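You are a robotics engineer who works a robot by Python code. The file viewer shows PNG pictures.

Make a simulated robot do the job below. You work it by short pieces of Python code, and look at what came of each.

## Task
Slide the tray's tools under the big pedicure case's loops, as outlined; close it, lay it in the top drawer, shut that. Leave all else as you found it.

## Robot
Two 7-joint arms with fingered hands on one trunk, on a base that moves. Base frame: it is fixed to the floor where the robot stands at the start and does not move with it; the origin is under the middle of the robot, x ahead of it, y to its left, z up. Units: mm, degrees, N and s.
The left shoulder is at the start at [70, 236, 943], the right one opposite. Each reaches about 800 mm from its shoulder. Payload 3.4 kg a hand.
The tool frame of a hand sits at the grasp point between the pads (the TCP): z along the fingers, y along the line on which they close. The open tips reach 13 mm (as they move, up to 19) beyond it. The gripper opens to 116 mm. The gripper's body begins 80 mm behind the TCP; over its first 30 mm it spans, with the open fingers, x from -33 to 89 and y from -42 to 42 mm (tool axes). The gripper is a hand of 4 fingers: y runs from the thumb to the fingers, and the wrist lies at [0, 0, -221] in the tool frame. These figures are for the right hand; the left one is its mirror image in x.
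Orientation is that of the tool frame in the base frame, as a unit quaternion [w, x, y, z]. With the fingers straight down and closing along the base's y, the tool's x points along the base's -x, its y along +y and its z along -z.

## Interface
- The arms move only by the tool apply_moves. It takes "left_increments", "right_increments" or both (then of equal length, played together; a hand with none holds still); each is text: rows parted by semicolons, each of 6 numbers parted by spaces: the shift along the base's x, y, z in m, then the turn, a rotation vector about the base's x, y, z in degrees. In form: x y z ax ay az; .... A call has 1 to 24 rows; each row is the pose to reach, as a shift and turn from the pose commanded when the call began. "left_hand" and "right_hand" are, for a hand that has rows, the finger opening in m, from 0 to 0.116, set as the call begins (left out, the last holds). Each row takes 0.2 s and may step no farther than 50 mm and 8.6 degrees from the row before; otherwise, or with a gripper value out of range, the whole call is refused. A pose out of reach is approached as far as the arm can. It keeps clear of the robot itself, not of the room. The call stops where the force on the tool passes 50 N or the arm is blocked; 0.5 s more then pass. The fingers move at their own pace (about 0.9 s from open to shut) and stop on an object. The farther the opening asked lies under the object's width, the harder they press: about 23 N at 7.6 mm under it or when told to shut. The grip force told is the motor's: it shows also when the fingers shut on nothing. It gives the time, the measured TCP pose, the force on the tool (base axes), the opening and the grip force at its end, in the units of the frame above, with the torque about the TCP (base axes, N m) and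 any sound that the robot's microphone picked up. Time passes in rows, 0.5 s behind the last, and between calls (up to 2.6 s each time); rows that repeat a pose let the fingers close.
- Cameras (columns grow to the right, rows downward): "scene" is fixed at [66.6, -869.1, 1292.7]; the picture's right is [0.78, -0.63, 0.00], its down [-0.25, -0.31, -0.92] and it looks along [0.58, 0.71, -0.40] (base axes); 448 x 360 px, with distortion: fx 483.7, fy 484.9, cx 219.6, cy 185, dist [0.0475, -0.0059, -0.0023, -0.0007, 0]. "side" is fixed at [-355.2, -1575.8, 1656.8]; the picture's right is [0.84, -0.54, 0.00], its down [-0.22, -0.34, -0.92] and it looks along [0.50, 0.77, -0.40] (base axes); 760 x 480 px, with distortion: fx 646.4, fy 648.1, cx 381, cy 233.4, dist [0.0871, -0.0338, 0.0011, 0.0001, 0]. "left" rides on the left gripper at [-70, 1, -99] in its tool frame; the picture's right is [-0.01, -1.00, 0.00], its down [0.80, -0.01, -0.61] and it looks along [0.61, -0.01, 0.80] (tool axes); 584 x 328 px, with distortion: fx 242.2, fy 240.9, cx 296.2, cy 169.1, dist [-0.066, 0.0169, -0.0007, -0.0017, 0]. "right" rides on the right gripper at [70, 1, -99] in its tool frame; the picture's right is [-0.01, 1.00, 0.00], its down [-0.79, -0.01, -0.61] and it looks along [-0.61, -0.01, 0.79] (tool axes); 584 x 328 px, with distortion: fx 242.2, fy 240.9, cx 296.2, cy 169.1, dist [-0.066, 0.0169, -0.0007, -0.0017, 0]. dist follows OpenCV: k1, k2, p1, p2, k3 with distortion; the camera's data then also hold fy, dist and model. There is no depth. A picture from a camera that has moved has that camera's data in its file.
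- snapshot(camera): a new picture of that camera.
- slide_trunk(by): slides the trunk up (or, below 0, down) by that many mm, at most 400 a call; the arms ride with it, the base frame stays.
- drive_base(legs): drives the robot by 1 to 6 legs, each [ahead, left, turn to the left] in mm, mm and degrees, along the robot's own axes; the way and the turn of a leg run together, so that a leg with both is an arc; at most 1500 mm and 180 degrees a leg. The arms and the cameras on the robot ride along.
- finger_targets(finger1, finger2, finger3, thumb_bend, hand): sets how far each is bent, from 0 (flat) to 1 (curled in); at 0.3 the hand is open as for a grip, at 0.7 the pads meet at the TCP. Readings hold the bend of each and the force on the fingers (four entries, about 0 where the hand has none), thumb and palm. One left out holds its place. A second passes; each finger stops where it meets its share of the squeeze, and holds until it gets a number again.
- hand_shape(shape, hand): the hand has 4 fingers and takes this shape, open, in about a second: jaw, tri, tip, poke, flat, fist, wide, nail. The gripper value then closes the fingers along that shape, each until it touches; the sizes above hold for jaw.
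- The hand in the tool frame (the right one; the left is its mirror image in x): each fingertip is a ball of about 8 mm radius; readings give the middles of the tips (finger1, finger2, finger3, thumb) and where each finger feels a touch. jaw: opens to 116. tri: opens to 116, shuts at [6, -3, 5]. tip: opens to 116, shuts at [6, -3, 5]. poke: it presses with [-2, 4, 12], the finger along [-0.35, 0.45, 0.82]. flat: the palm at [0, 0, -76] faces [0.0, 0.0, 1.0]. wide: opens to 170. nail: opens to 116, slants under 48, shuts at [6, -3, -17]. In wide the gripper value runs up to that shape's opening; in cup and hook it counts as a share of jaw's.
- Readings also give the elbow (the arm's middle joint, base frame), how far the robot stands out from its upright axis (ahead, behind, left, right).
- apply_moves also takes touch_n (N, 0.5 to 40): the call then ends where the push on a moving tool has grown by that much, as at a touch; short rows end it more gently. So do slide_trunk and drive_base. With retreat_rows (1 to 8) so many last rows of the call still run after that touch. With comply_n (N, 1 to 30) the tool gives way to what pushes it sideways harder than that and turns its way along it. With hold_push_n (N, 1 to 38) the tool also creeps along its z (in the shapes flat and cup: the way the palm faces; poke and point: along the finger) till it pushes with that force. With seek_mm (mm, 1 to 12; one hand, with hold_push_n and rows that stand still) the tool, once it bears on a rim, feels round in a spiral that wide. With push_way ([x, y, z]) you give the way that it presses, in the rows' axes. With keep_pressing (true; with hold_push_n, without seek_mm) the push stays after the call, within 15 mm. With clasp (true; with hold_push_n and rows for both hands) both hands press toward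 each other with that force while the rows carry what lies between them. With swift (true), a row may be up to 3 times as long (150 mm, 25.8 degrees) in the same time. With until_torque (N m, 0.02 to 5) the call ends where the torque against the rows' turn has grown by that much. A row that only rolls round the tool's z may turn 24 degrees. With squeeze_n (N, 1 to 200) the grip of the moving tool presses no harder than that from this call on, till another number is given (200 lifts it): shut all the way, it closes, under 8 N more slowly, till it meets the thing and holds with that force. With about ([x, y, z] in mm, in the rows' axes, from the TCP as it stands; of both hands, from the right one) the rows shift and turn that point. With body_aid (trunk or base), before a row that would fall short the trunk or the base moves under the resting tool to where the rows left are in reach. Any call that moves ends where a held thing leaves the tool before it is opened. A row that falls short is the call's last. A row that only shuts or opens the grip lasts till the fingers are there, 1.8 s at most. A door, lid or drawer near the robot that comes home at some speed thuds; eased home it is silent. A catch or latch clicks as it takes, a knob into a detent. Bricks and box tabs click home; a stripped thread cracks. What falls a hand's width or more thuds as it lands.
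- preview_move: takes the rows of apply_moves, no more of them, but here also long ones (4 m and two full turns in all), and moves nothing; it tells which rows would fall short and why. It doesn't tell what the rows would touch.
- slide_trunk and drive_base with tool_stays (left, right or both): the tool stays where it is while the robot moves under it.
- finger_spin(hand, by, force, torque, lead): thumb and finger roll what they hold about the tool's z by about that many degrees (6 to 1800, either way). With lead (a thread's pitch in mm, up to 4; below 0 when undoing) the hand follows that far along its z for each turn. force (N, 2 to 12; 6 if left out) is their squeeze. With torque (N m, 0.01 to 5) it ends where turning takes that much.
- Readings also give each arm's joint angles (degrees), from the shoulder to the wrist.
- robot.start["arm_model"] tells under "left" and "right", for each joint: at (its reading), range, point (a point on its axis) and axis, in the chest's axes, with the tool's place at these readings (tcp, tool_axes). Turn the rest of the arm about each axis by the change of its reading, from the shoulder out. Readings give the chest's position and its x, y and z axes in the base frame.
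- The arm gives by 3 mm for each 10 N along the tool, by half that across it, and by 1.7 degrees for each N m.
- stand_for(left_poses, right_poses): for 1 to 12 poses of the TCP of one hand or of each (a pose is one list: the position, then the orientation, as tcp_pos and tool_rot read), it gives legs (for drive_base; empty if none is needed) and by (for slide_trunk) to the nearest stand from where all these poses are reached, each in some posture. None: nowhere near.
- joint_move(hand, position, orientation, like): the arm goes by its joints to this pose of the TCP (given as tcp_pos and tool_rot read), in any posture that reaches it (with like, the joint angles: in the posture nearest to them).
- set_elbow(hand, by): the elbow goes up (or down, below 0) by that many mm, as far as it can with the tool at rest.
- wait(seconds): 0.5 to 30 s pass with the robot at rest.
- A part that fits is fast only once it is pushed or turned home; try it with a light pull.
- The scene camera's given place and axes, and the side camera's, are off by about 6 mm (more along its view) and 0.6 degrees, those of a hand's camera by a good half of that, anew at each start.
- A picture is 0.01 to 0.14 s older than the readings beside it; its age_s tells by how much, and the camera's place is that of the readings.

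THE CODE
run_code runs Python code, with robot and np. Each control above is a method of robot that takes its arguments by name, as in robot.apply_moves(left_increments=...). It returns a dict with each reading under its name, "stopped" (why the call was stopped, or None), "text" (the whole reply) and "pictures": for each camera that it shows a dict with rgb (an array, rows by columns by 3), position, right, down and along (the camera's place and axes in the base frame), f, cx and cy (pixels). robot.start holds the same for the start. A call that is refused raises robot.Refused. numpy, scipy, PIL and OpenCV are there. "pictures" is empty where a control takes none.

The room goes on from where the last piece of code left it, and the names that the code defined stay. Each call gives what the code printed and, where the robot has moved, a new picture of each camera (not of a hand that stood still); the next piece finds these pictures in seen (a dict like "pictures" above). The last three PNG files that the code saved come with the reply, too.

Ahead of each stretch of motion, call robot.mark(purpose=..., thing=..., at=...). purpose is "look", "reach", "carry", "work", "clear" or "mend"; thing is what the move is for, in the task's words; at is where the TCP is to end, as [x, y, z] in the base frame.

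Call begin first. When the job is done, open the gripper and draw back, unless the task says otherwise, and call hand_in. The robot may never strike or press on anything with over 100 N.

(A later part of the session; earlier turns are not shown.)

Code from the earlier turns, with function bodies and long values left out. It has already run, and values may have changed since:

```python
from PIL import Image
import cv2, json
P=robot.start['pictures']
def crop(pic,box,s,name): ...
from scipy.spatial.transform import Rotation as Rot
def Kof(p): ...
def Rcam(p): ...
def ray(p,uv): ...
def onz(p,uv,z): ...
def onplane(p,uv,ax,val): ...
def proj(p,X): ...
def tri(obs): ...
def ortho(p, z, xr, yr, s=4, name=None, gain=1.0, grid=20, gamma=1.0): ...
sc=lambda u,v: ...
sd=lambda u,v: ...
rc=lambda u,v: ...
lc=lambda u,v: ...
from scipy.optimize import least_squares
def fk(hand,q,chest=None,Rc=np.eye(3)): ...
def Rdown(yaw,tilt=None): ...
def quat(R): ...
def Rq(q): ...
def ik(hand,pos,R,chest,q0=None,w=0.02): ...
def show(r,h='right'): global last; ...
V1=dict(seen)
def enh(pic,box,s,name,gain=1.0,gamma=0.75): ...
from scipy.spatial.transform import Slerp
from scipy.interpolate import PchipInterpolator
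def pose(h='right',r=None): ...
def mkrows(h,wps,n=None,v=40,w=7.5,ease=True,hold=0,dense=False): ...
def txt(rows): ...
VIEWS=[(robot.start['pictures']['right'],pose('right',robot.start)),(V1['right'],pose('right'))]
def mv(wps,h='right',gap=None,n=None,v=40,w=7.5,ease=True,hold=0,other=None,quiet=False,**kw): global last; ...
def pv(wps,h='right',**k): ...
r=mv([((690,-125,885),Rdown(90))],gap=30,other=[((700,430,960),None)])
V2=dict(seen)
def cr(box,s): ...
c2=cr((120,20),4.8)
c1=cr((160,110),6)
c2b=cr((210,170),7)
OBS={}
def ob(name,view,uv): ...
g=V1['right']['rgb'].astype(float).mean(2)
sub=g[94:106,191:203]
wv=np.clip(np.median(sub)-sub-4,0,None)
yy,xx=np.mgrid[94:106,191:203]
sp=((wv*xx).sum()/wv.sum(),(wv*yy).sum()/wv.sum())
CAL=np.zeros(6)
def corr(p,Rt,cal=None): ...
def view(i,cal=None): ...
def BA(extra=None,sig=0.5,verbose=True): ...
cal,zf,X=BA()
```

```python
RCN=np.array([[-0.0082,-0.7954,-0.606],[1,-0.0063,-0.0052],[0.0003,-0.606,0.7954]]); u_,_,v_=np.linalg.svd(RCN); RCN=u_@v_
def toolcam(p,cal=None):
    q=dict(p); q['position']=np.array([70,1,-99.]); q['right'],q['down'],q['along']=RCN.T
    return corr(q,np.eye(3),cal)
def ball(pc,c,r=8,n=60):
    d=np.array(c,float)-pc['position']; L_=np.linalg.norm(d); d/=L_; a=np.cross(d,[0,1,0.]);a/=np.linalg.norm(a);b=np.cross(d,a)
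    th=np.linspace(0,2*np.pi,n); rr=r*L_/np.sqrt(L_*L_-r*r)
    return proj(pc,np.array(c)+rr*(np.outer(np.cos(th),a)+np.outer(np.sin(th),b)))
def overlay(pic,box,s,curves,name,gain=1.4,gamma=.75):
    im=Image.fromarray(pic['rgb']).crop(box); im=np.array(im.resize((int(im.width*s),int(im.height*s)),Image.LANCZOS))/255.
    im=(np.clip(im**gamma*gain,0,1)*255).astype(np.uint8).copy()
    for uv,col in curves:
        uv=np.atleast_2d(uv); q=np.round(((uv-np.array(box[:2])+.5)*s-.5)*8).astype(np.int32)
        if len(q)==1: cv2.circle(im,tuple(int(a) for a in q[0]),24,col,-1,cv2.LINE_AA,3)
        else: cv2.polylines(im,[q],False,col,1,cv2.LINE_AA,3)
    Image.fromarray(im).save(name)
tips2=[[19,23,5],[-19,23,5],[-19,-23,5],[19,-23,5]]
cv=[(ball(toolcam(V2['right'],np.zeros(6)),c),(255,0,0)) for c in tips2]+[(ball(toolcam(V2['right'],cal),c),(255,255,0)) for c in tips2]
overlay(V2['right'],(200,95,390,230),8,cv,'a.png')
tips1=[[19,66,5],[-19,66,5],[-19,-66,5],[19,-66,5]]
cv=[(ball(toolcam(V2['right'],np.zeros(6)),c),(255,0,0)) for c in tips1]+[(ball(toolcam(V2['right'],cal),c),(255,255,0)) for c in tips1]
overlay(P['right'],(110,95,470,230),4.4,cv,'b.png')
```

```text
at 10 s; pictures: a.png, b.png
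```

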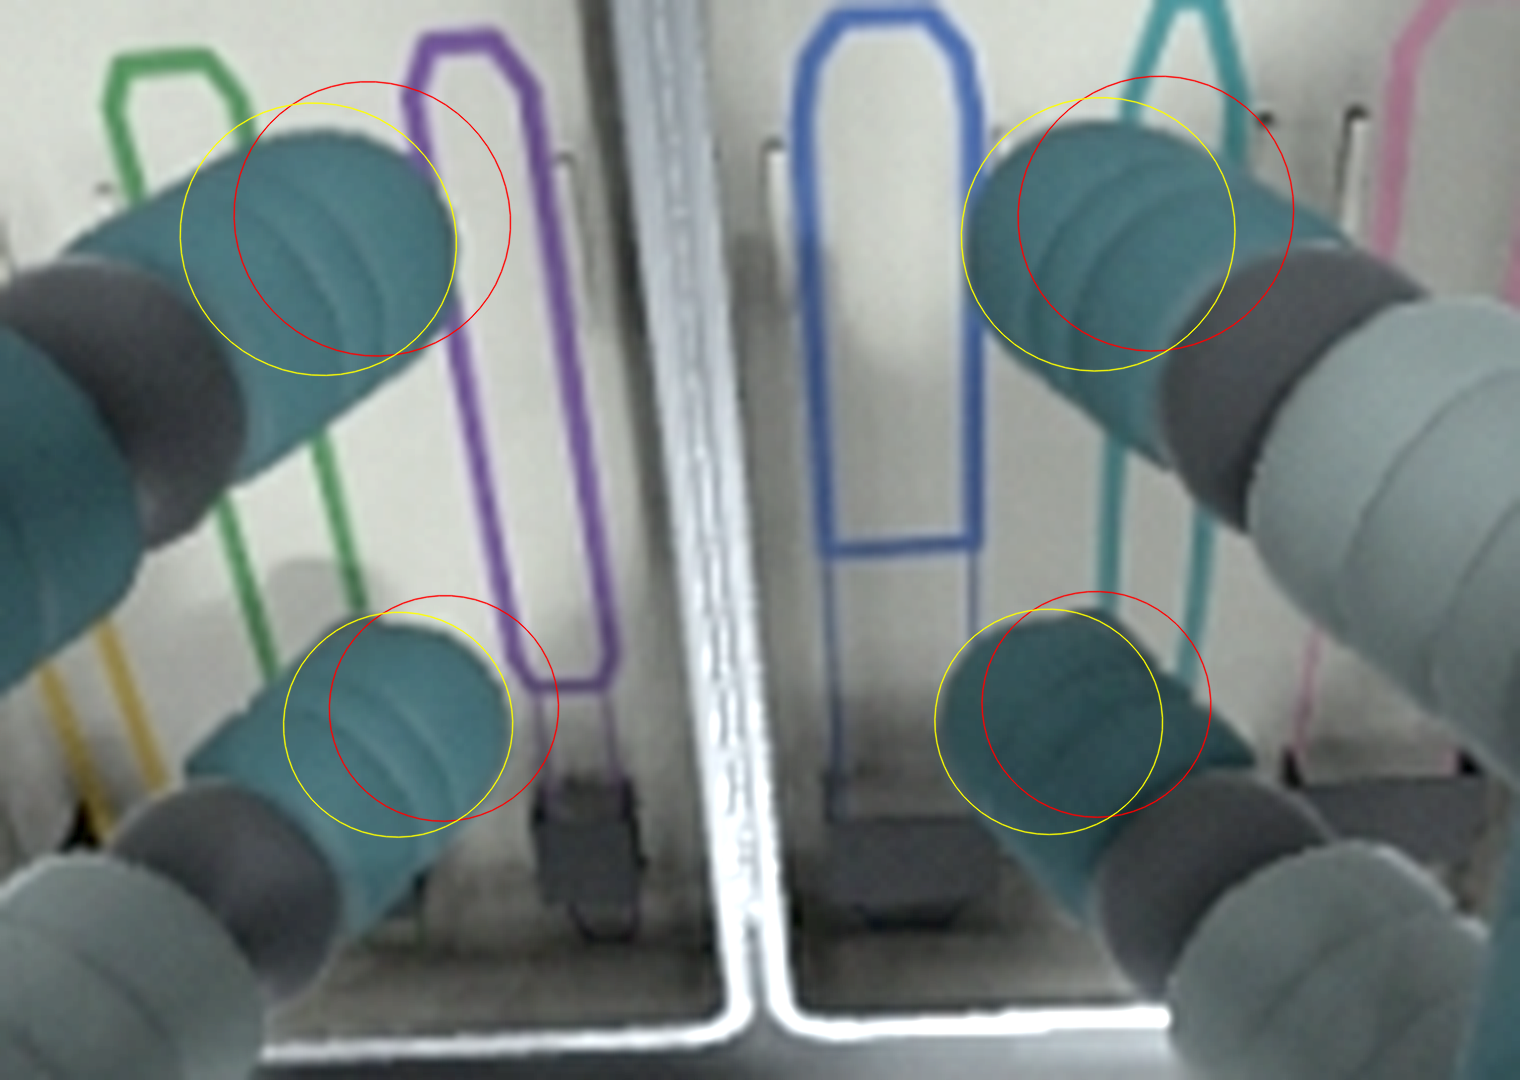

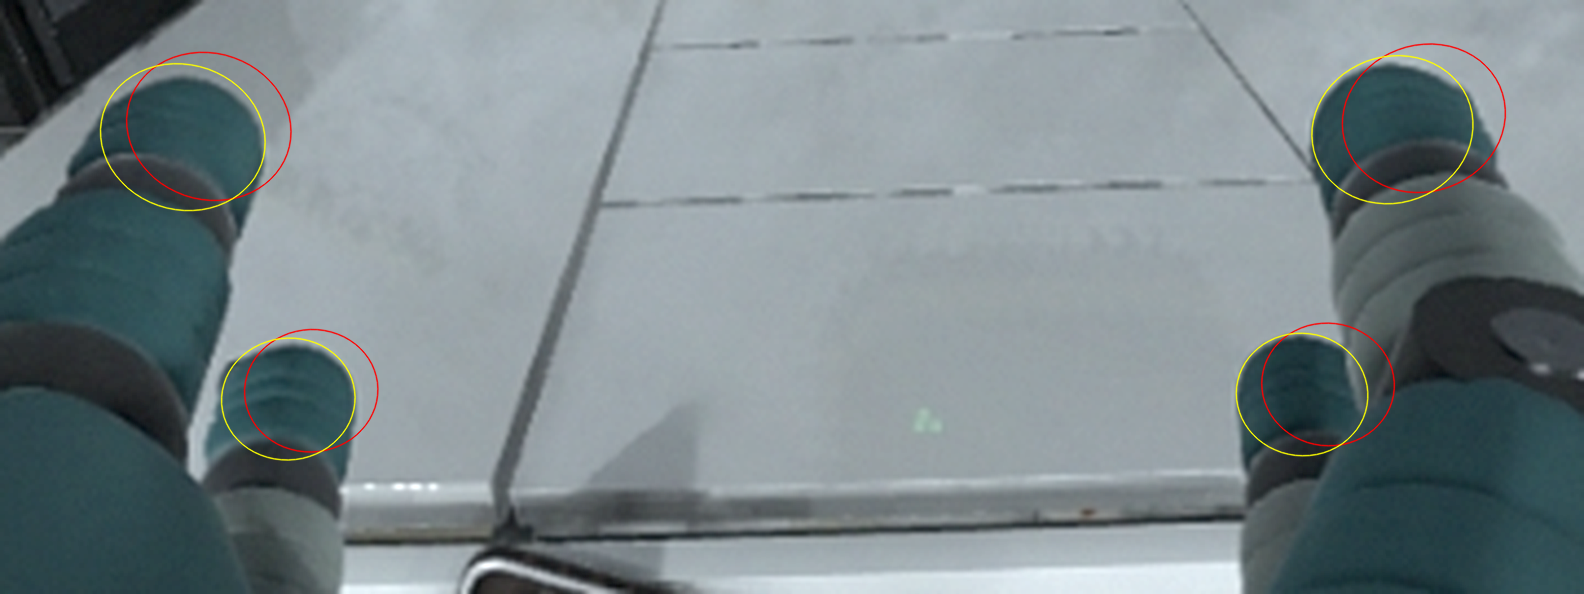

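```python
CAL=cal.copy(); ZF=816.0
CO=np.array([693.1,-141.55,0]); CY=2.95
def c2w(a,l,z):
    c,s=np.cos(np.radians(CY)),np.sin(np.radians(CY)); return np.array([CO[0]+a*c-l*s,CO[1]+a*s+l*c,z])
def w2c(p):
    c,s=np.cos(np.radians(CY)),np.sin(np.radians(CY)); d=np.array(p)-CO; return np.array([d[0]*c+d[1]*s,-d[0]*s+d[1]*c,p[2]])
def warp(p,pts):
    sh=pts.shape[:2]; c=(pts.reshape(-1,3)-p['position'])@Rcam(p); x=c[:,0]/c[:,2]; y=c[:,1]/c[:,2]
    k1,k2,p1,p2,k3=p['dist']; r2=x*x+y*y; f=1+k1*r2+k2*r2*r2
    xd=x*f+2*p1*x*y+p2*(r2+2*x*x); yd=y*f+p1*(r2+2*y*y)+2*p2*x*y
    u=(p['f']*xd+p['cx']); v=(p['fy']*yd+p['cy']); u[(c[:,2]<=0)|(r2>3.5)]=-10
    return cv2.remap(p['rgb'],u.reshape(sh).astype(np.float32),v.reshape(sh).astype(np.float32),cv2.INTER_CUBIC)
def cortho(p,z,ar=(-100,100),lr=(-35,140),s=6,name=None,gain=1.4,gamma=.75,grid=10):
    A,Lg=np.meshgrid(np.arange(ar[1],ar[0],-1/s),np.arange(lr[1],lr[0],-1/s),indexing='ij')
    c,sn=np.cos(np.radians(CY)),np.sin(np.radians(CY))
    pts=np.stack([CO[0]+A*c-Lg*sn,CO[1]+A*sn+Lg*c,np.full_like(A,z)],-1)
    im=warp(p,pts); im=(np.clip((im/255.)**gamma*gain,0,1)*255).astype(np.uint8).copy()
    for ga in range(int(np.ceil(ar[0]/grid))*grid,int(ar[1])+1,grid):
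        r=int((ar[1]-ga)*s); cv2.putText(im,str(ga),(2,r+4),0,0.4,(255,0,0),1)
        for gl in range(int(np.ceil(lr[0]/grid))*grid,int(lr[1])+1,grid): cv2.circle(im,(int((lr[1]-gl)*s),r),1,(255,0,0),-1)
    for gl in range(int(np.ceil(lr[0]/grid))*grid,int(lr[1])+1,grid): cv2.putText(im,str(gl),(int((lr[1]-gl)*s)-10,12),0,0.4,(255,0,0),1)
    if name: Image.fromarray(im).save(name)
    return im
for n,a,b in [('rim NL',c1(950,105),None),('hinge R',c1(178,555),c2(768,120)),('hinge L',c1(962,520),c2(838,965)),('farR',c1(300,815),c2(68,175))]:
    if b: 
        X_,e=tri([(view(1),a),(view(2),b)]); print(n,w2c(X_),e)
cortho(view(1),816,name='a.png'); cortho(view(2),816,name='b.png')
Image.fromarray(np.hstack([cortho(view(1),832,s=4.5),cortho(view(2),832,s=4.5)])).save('c.png')
```

```text
hinge R [ -1.1 -27.5 829.8] [1.1, 1.1]
hinge L [  1.  128.7 827. ] [0.8, 0.8]
farR [ 88.8 -28.4 827.5] [0.3, 0.3]
at 10 s; pictures: a.png, b.png, c.png
```

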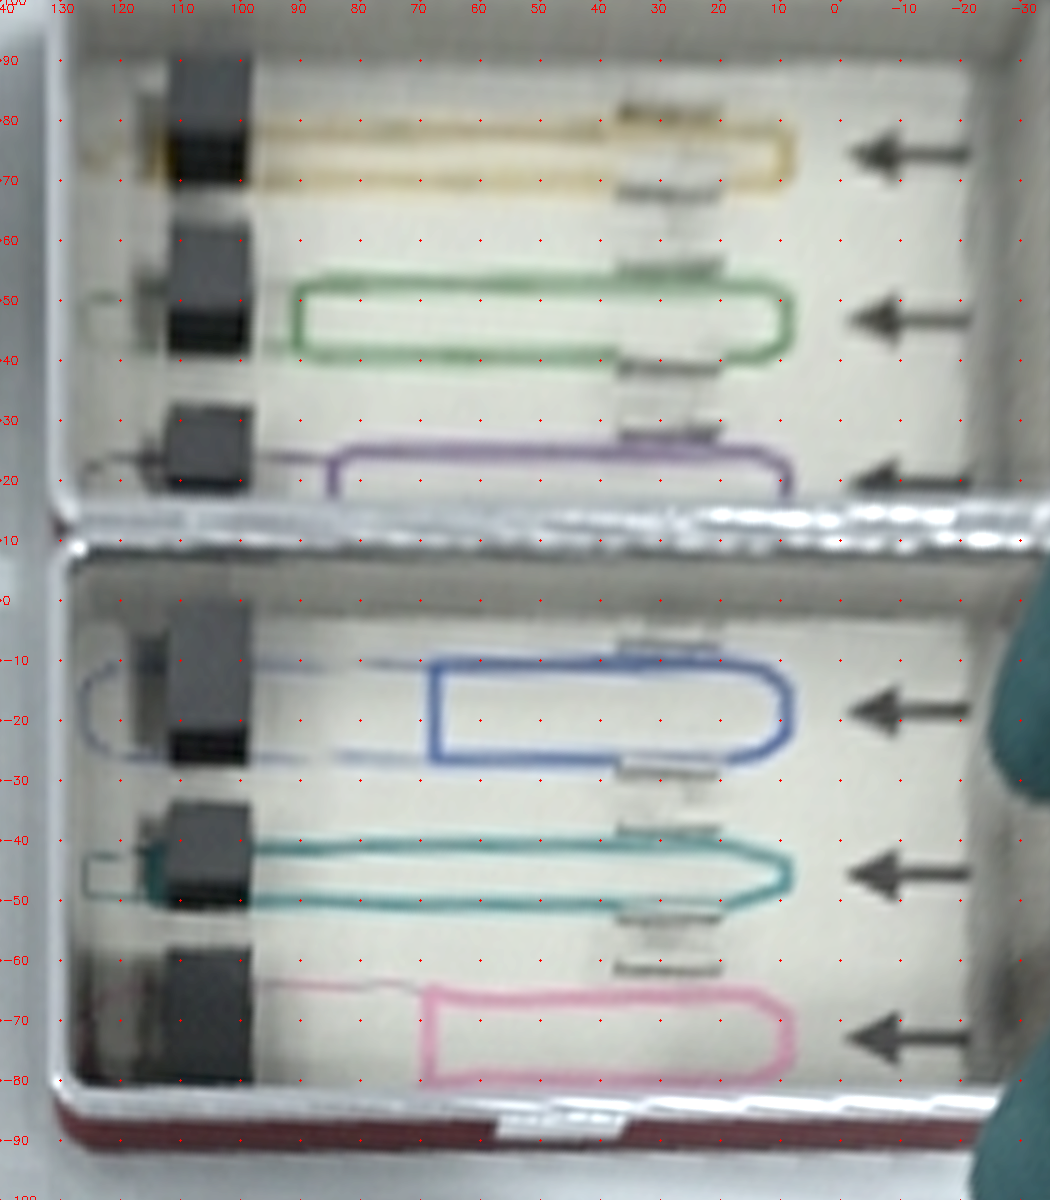

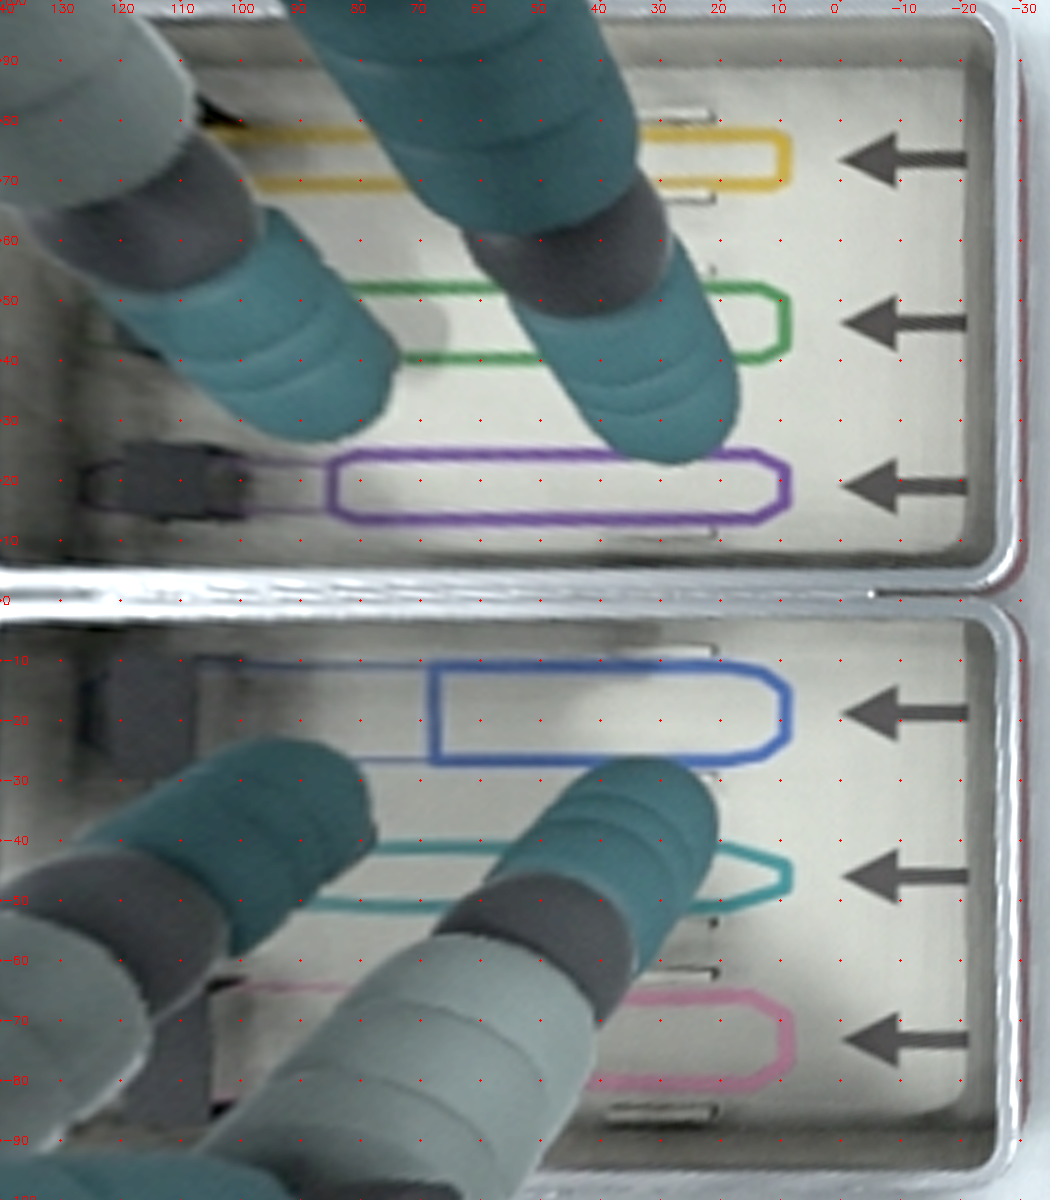

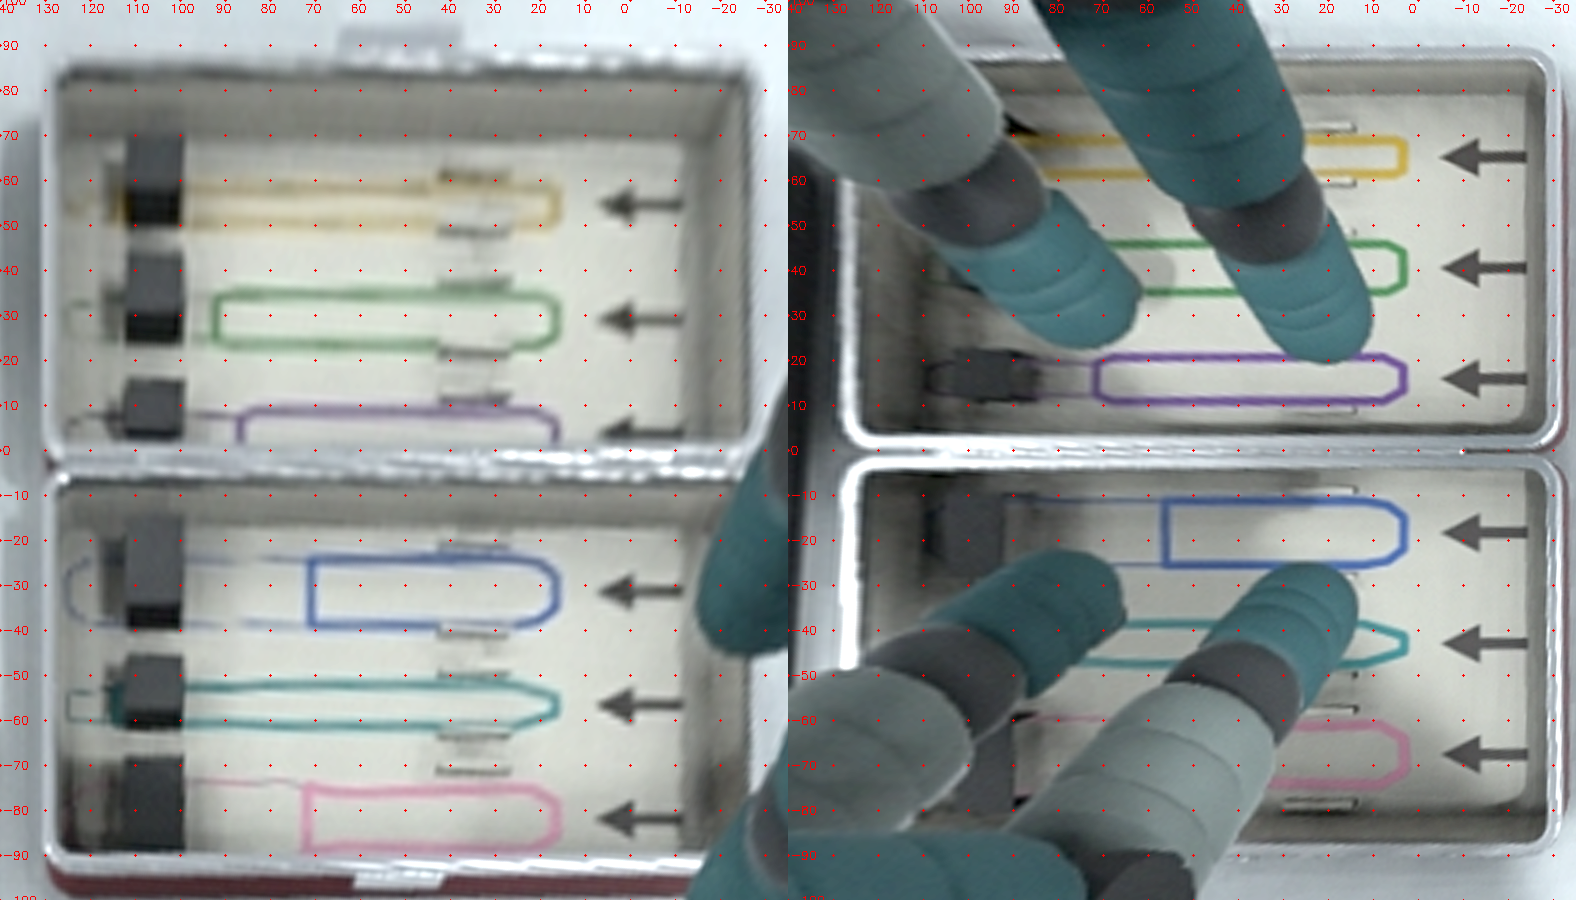

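```python
a=ortho(view(1),819,(590,790),(0,250),3.2,None,gain=1.6,gamma=.7,grid=10)
b=ortho(view(2),819,(590,790),(0,250),3.2,None,gain=1.6,gamma=.7,grid=10)
c=ortho(V1['left'],819,(590,790),(0,250),3.2,None,gain=1.6,gamma=.7,grid=10)
d=ortho(view(0),819,(590,790),(0,250),3.2,None,gain=1.6,gamma=.7,grid=10)
Image.fromarray(np.vstack([np.hstack([a,b]),np.hstack([c,d])])).save('a.png')
print('teal tip',tri([(view(1),c1(1335,186)),(view(2),c2b(1000,560))]))
print('green tip',tri([(view(1),c1(1205,292)),(view(2),c2b(885,490))]))
print('green joint',tri([(view(1),c1(1178,464)),(view(2),c2b(660,508))]))
print('teal tail',tri([(view(1),c1(1240,668)),(view(2),c2b(297,595))]))
print('green tail',tri([(view(1),c1(1115,730)),(view(2),c2b(137,505))]))
print('pink tail',tri([(view(1),c1(1465,275)),(view(2),c2b(900,672))]))
```

```text
teal tip (array([619.7,  50.4, 816.4]), [0.1, 0.1])
green tip (array([641.2,  30.3, 817.1]), [0.2, 0.2])
green joint (array([677.7,  29. , 821.9]), [1.1, 1.1])
teal tail (array([737.4,  51.2, 822.6]), [0.8, 0.8])
green tail (array([759.2,  26.4, 822.4]), [0.3, 0.3])
pink tail (array([634.8,  75.4, 822. ]), [0.0, 0.0])
at 10 s; pictures: a.png
```

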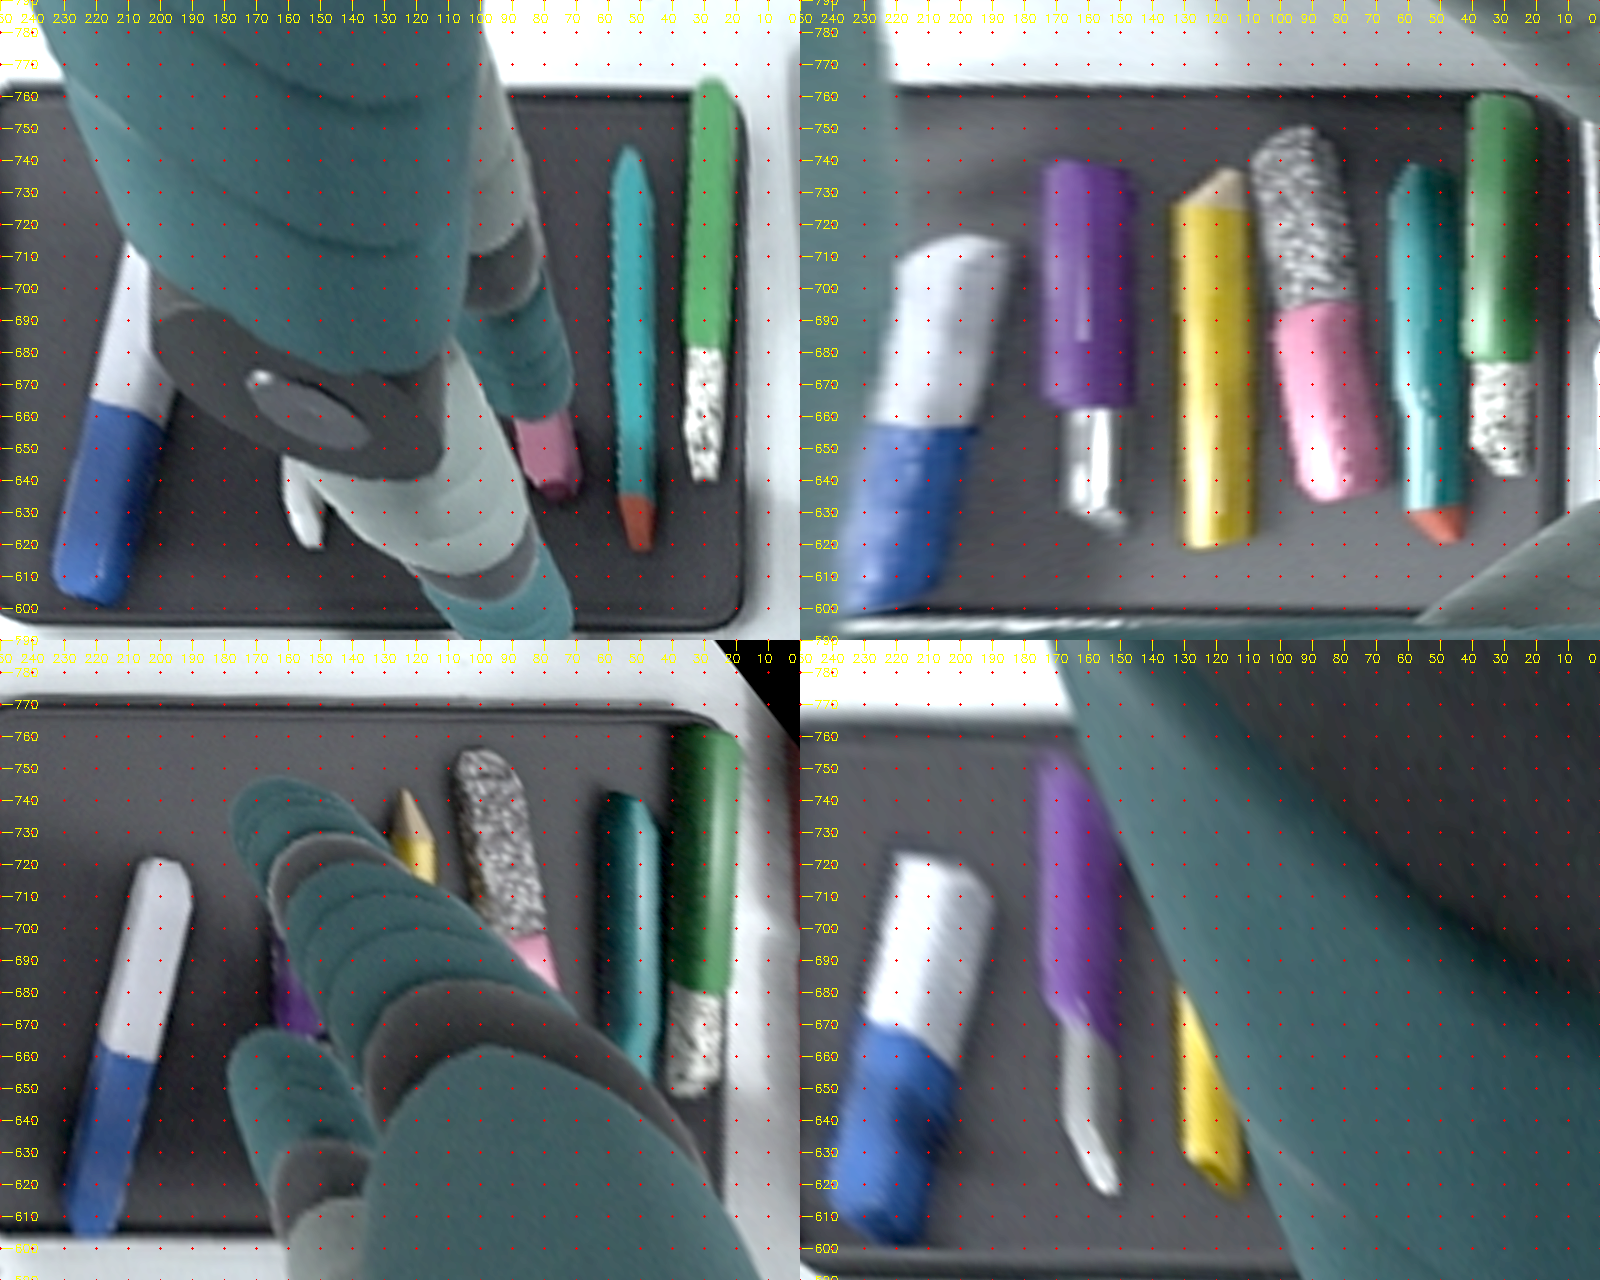

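```python
EST={'right':None,'left':None}
def meas(h,r):
    t=np.array(r[h+'_tcp_pos'],float); R=Rq(r[h+'_tool_rot'])
    pic=r['pictures'].get(h) if r.get('pictures') else None
    tc=None if pic is None else np.array(pic['position'])-R@np.array([70 if h=='right' else -70,1,-99.])
    return t,R,tc
def pose(h='right',r=None):
    if r is None and EST[h] is not None: return EST[h][0].copy(),EST[h][1].copy()
    r=r or last; return np.array(r[h+'_tcp_pos'],float),Rq(r[h+'_tool_rot'])
def upd(h,r,pred=None):
    t,R,tc=meas(h,r); m=t if tc is None else (t+tc)/2
    if pred is not None:
        print('  pred',pred[0],'read-pred',t-pred[0],'cam-pred',None if tc is None else tc-pred[0],'rot',np.degrees(Rot.from_matrix(R@pred[1].T).as_rotvec()).round(2).tolist())
        if np.linalg.norm(m-pred[0])<2.0 and Rot.from_matrix(R@pred[1].T).magnitude()<0.01:
            m=pred[0]+0.5*(m-pred[0]); R=Rot.from_rotvec(0.5*Rot.from_matrix(R@pred[1].T).as_rotvec()).as_matrix()@pred[1]
    EST[h]=(m,R)
def addview(r):
    if 'right' in r['pictures']:
        t,R=EST['right']; p=dict(r['pictures']['right']); p['position']=t+R@np.array([70,1,-99.]); p['right'],p['down'],p['along']=(R@RCN).T
        VIEWS.append((p,(t.copy(),R.copy()))); print('view',len(VIEWS)-1)
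def mv(wps,h='right',gap=None,n=None,v=40,w=7.5,ease=True,hold=0,other=None,**kw):
    global last
    rows=mkrows(h,wps,n,v,w,ease,hold); a={h+'_increments':txt(rows)}
    if gap is not None: a[h+'_hand']=gap/1000
    o='left' if h=='right' else 'right'
    if other is not None: a[o+'_increments']=txt(mkrows(o,other,len(rows)-hold,v,w,ease,hold))
    p0,R0=pose(h); pred=(p0+rows[-1][:3]*1000,Rot.from_rotvec(np.radians(rows[-1][3:])).as_matrix()@R0)
    r=robot.apply_moves(**a,**kw); last=r
    show(r,h if other is None else 'both'); upd(h,r,pred)
    if other is not None: upd(o,r)
    if h=='right': addview(r)
    return r
upd('right',last)
robot.mark(purpose='reach',thing='the yellow tool on the tray',at=[645,118,821])
r=mv([((660,20,885),Rdown(38)),((645,118,860),Rdown(1.5))],gap=18)
ortho(view(-1),820,(590,790),(40,190),6,'a.png',gain=1.6,gamma=.7,grid=10)
```

```text
t 12.9 stopped: None
right pos [644.2 118.4 860. ] ypr [ 1.7  0.  -0.1] F [0.4, 0.8, 0.4] T [-0.05, 0.0, -0.02] gap 18.2 grip 0.0
   ff [0.1, 0.1, 0.1, 0.0, 0.1, 0.0] tips [[18.7, 16.9, 5.1], [-18.5, 16.7, 4.9], [-18.9, -16.7, 4.2], [18.9, -17.2, 3.1]] q [91.9, 22.9, -85.0, 97.3, -87.7, 95.5, 162.8]
  > right joints allow a turn about the tool's z of: [10.0, -330.0]
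  pred [645. 118. 860.] read-pred [-0.8  0.4  0. ] cam-pred None rot [-0.11, -0.0, 0.22]
at 13 s; pictures: scene, right, side, a.png
```

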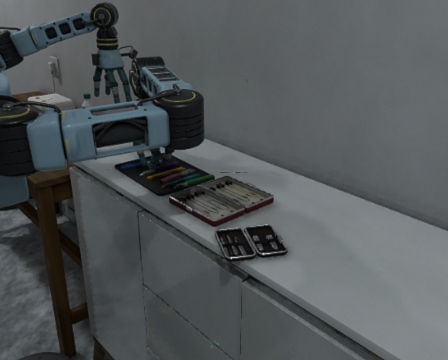

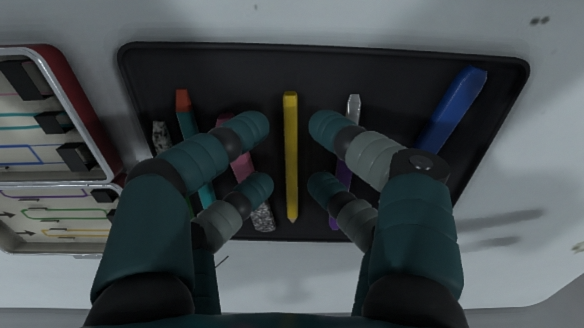

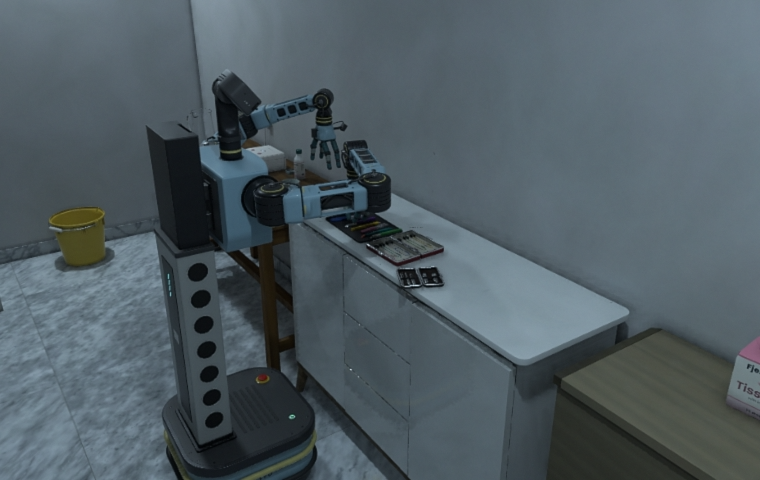

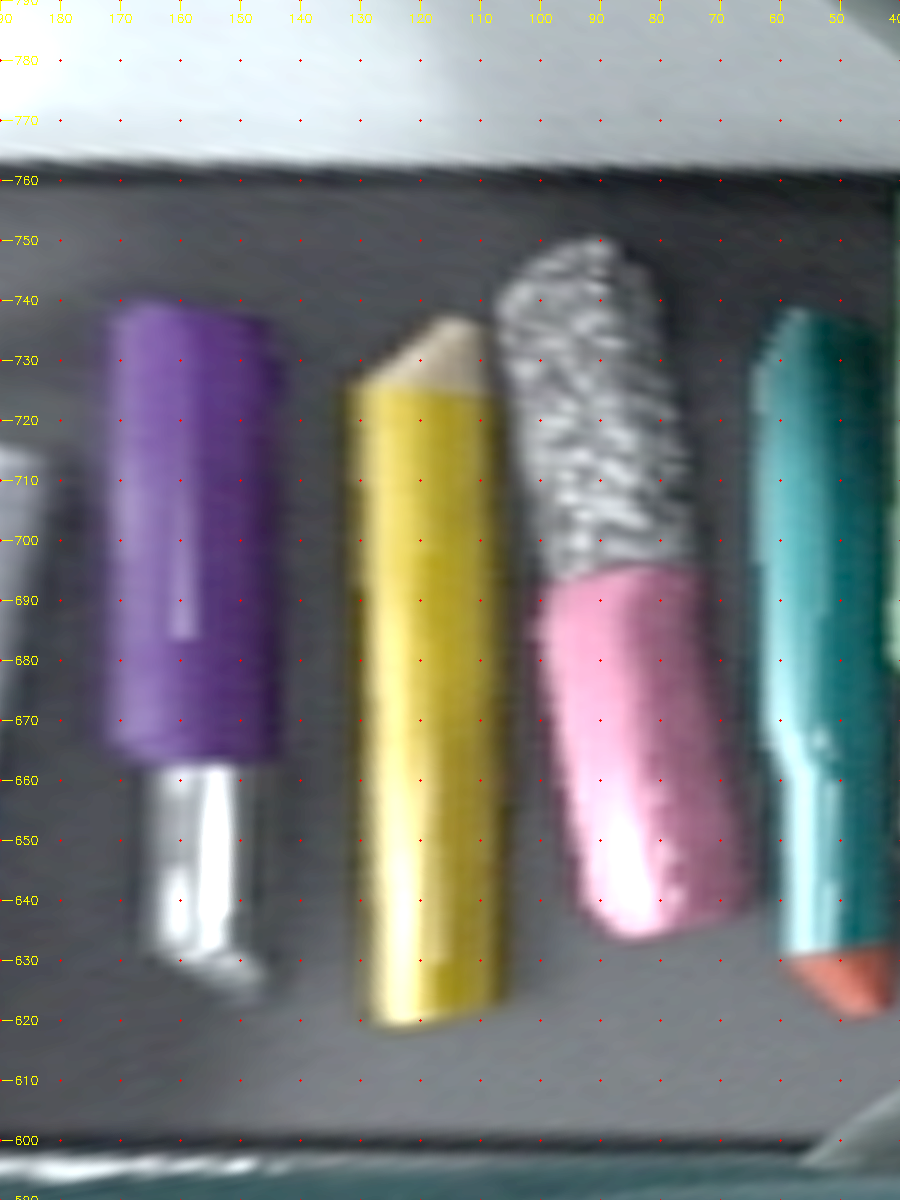

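```python
def snap(cam):
    s=robot.snapshot(camera=cam)
    return s['pictures'][cam] if 'pictures' in s else s
def addview(r=None,pic=None):
    t,R=EST['right']; p=dict(pic or snap('right')); 
    print('  cam-est',np.array(p['position'])-R@np.array([70,1,-99.])-t)
    p['position']=t+R@np.array([70,1,-99.]); p['right'],p['down'],p['along']=(R@RCN).T
    VIEWS.append((p,(t.copy(),R.copy()))); print('view',len(VIEWS)-1)
addview()
ortho(view(-1),820,(590,790),(10,250),6,'a.png',gain=1.6,gamma=.7,grid=10)
enh(view(-1),(0,40,140,260),6,'b.png',1.5)
enh(view(-1),(240,80,380,240),7,'c.png',1.6)
```

```text
cam-est [-0.6  0.2 -1. ]
view 3
at 13 s; pictures: a.png, b.png, c.png
```

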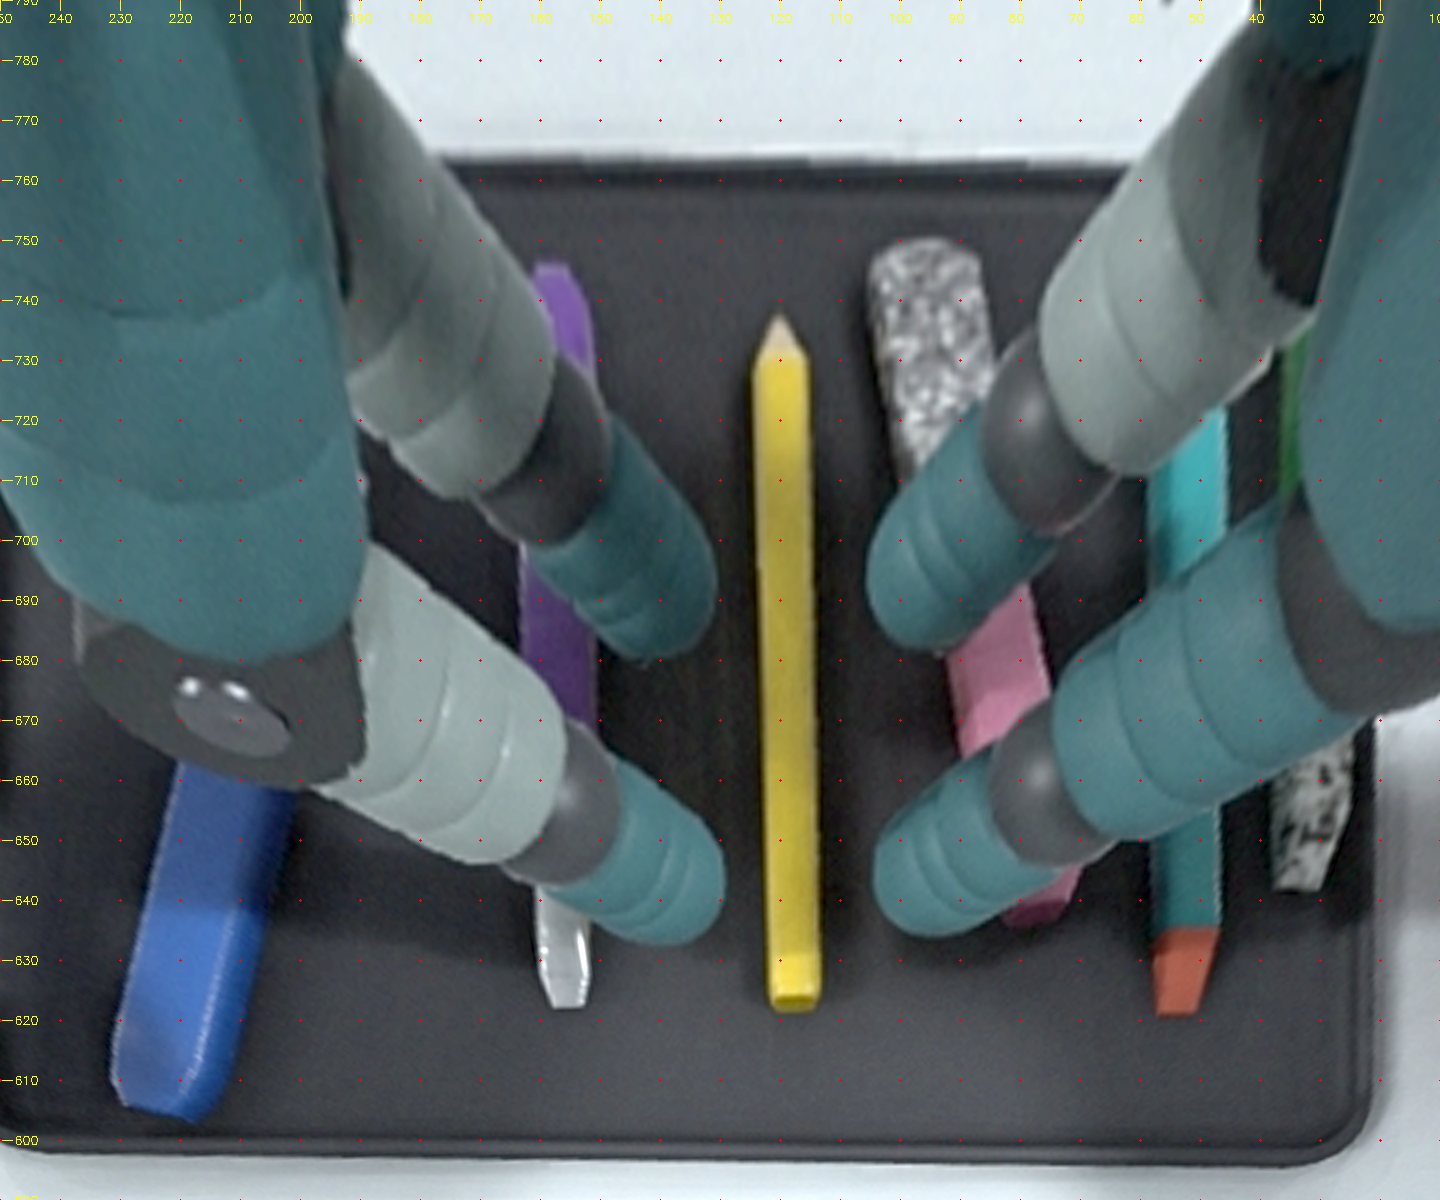

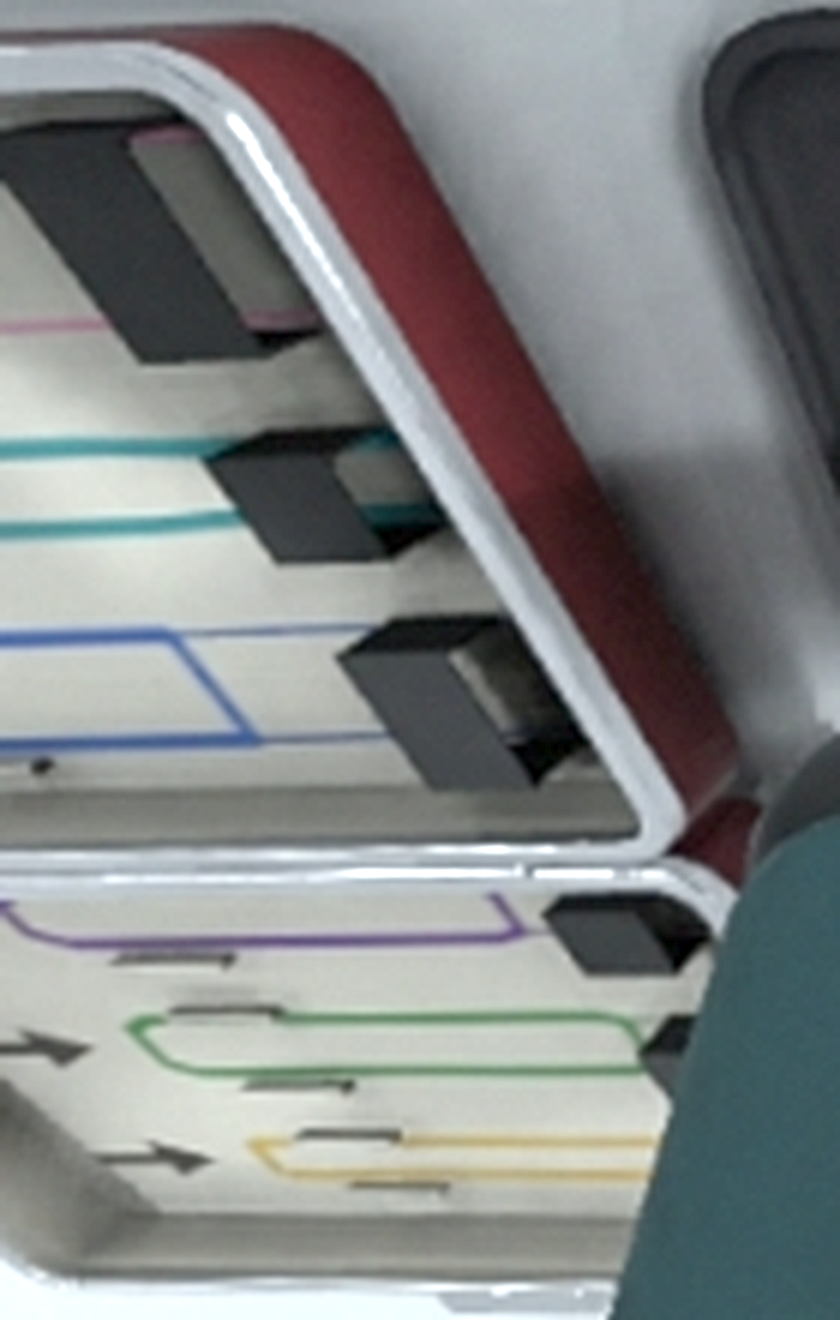

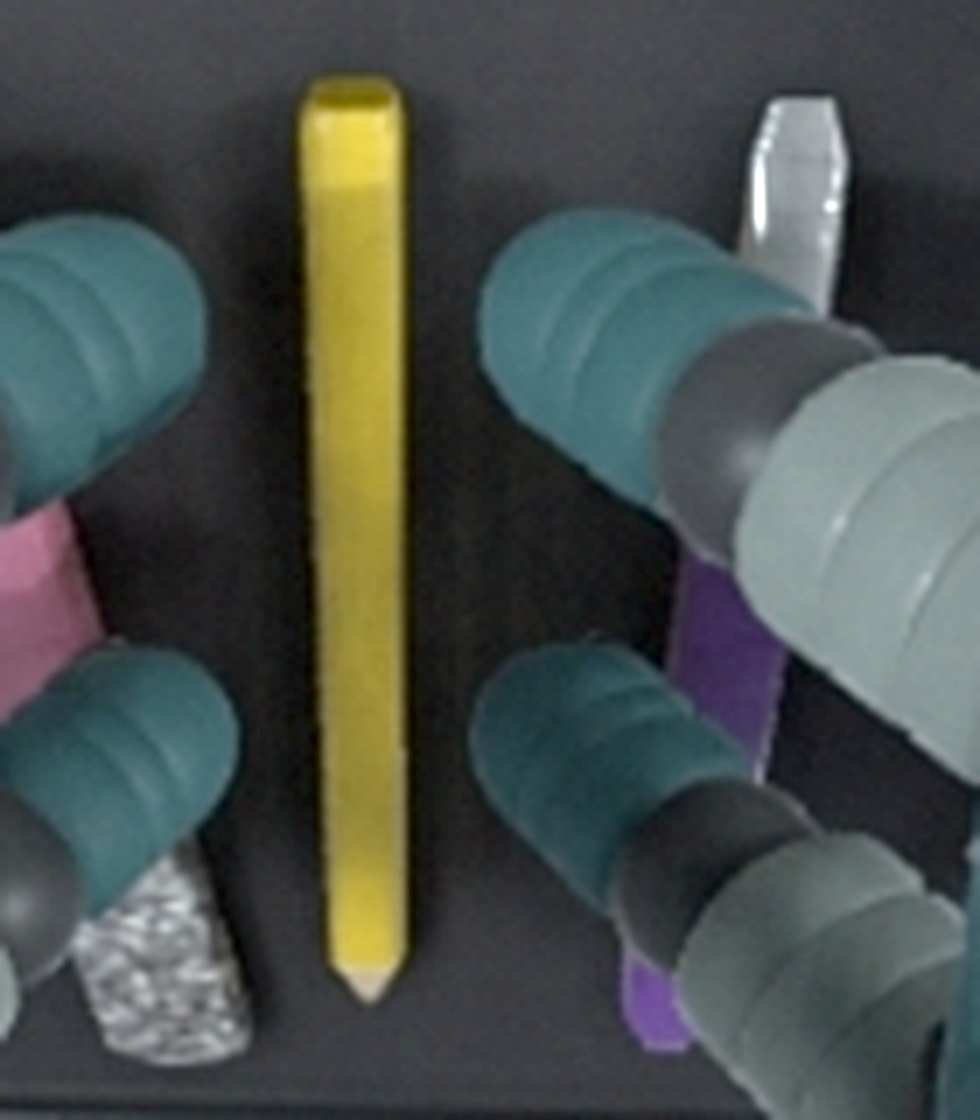

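```python
c3=cr((0,40),6); c3c=cr((240,80),7)
for n,a,b in [('bl_t1',(340,657),(803,397)),('bl_t2',(450,650),(868,394)),('bl_t3',(432,790),(806,481)),('bl_t4',(535,785),(872,477)),('bl_b1',(390,620),(800,374)),
              ('tl_t1',(205,460),(791,287)),('tl_t2',(335,452),(866,284)),('tl_t3',(277,562),(794,348)),('tl_t4',(390,558),(868,345)),('tl_b1',(250,432),(790,268))]:
    ob(n,3,c3(*a)); ob(n,1,c1(*b))
ob('f_bn',3,c3(168,636)); ob('f_bf',3,c3(245,739)); ob('f_atg',3,c3(95,1048)); ob('f_aty',3,c3(212,1160))
def unortho(p,px,py,z,xr,yr,s): return proj(p,[xr[1]-px/s,yr[1]-py/s,z])[0]
uo=lambda col,row: proj(view(3),[790-row/6,250-col/6,820])[0]
ob('tealtip',3,uo(1178,1013)); ob('tealtip',1,c1(1335,186)); ob('tealtip',2,c2b(1000,560))
ob('greentip',3,uo(1297,889)); ob('greentip',1,c1(1205,292)); ob('greentip',2,c2b(885,490))
ob('ytip',3,c3c(372,1003)); ob('ytip',2,c2b(341,777))
ob('ujoint_tip',3,c3c(803,98)); ob('ujoint_tip',2,c2b(918,857))
ob('ytail',3,c3c(352,108)); ob('ytail',2,c2b(955,795))
cal,zf,X=BA()
for n in X:
    if n[:3] in('bl_','tl_','f_a'): print(n,w2c(X[n]))
    else: print(n,X[n])
```

```text
cal [2.2, 4.44, -0.01, 0.23, 0.33, 0.29] sd [0.75, 1.15, 2.5, 0.17, 0.13, 0.19] zf 814.7707117304899 2.61236301657639 rms 0.46765826107386793
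[[0.06, -0.02, 0.19, 0.02, 0.07, -0.01], [-0.35, 0.08, -0.08, -0.01, -0.05, -0.03], [0.05, 0.0, -0.11, -0.0, -0.01, 0.04], [0.23, -0.0, 0.01, 0.01, 0.01, 0.01]]
f_aty [ 73.6  -1.8 814.8]
f_aby [ 73.5 -22.9 814.8]
f_atg [ 46.3  -1.5 814.7]
f_abg [ 46.1 -22.8 814.8]
f_atu [ 18.8  -1.4 814.8]
f_abu [ 18.8 -22.7 814.8]
f_atb [-19.3  -1.2 814.8]
f_abb [-19.3 -22.6 814.8]
f_att [-46.5  -1.2 814.8]
f_abt [-46.8 -22.6 814.8]
f_atp [-74.2  -0.9 814.8]
f_abp [-74.2 -22.3 814.7]
f_bn [662.7 -75.7 814.7]
f_bf [678.2 -75.3 814.8]
spot [ 573.4 -135.   810.3]
f_tt [ 646.1 -136.   814.7]
f_pt [ 618.6 -137.4  814.7]
f_bt [ 673.3 -134.7  814.7]
f_gt [ 739.2 -131.6  814.7]
f_yt [ 766.4 -130.2  814.7]
tealjoint [632.8  50.4 819.5]
bl_t1 [-28.9  99.8 824.2]
bl_t2 [-28.2 111.9 822.6]
bl_t3 [ -9.3  99.  824.3]
bl_t4 [ -8.9 111.8 823.3]
bl_b1 [-28.8  99.2 815.9]
tl_t1 [-52.9  99.4 823. ]
tl_t2 [-52.4 112.8 821.5]
tl_t3 [-40.5  99.1 823.1]
tl_t4 [-40.4 112.5 823. ]
tl_b1 [-53.4  99.2 816.8]
tealtip [620.5  51.3 814.7]
greentip [641.7  31.  815.3]
ytip [739.7 120.2 816.1]
ujoint_tip [622.3 157.  814.6]
ytail [621.4 118.  821.8]
at 13 s; pictures: none, as the robot has not moved
```

```python
CAL=cal.copy()
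def fitcase(X):
    global CO,CY
    A=np.array([X['f_at'+k] for k in 'ptbugy']); c=A.mean(0); d=np.polyfit(A[:,0],A[:,1],1)[0]
    CO=np.array([c[0],c[1],0]); CY=np.degrees(np.arctan(d)); print(CO,CY,[w2c(a)[0].round(1) for a in A])
fitcase(X)
r=mv([((647,118.5,833),Rdown(1.1))],v=15)
r=mv([((647,118.5,821),None)],v=2.5,ease=False,touch_n=2.0)
```

```text
[ 693.  -142.9    0. ] 2.6640060178000704 [np.float64(-74.0), np.float64(-46.3), np.float64(-19.1), np.float64(19.0), np.float64(46.5), np.float64(73.8)]
t 14.8 stopped: None
right pos [645.5 118.7 833. ] ypr [1.1 0.1 0. ] F [-0.2, -1.0, -0.2] T [0.0, 0.03, -0.03] gap 18.2 grip 0.0
   ff [0.1, 0.0, 0.0, 0.0, 0.0, 0.0] tips [[18.7, 16.9, 5.1], [-18.5, 16.7, 4.9], [-18.9, -16.7, 4.2], [18.9, -17.2, 3.1]] q [89.4, 23.1, -86.9, 97.3, -90.3, 92.9, 162.9]
  > right joints allow a turn about the tool's z of: [10.0, -330.0]
  pred [647.  118.5 833. ] read-pred [-1.5  0.2  0. ] cam-pred None rot [-0.0, 0.11, 0.05]
  cam-est [-0.  -0.4 -1.5]
view 4
t 16.1 stopped: stopped in row 4 (right hand): the force on the tool changed by as much as was asked; the commanded pose now lies on the row's line, as far along as the tool got
right pos [646.1 117.7 828.5] ypr [1.1 0.1 0. ] F [0.2, -0.4, -0.8] T [0.01, 0.01, 0.0] gap 17.7 grip 0.1
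   ff [0.0, 0.0, 0.0, 0.1, 0.1, 0.0] tips [[18.7, 16.9, 5.1], [-18.5, 16.7, 4.9], [-18.9, -16.7, 4.2], [18.9, -17.2, 3.1]] q [89.0, 23.1, -87.2, 97.1, -90.7, 92.5, 162.6]
  > right joints allow a turn about the tool's z of: [10.0, -330.0]
  > stopped in row 4 (right hand): the force on the tool changed by as much as was asked; the commanded pose now lies on the row's line, as far along as the tool got
  pred [647.  118.5 821. ] read-pred [-0.9 -0.8  7.5] cam-pred None rot [-0.0, 0.06, 0.02]
  cam-est [ 0.7 -0.2  0.1]
view 5
at 16 s; pictures: scene, right, side
```

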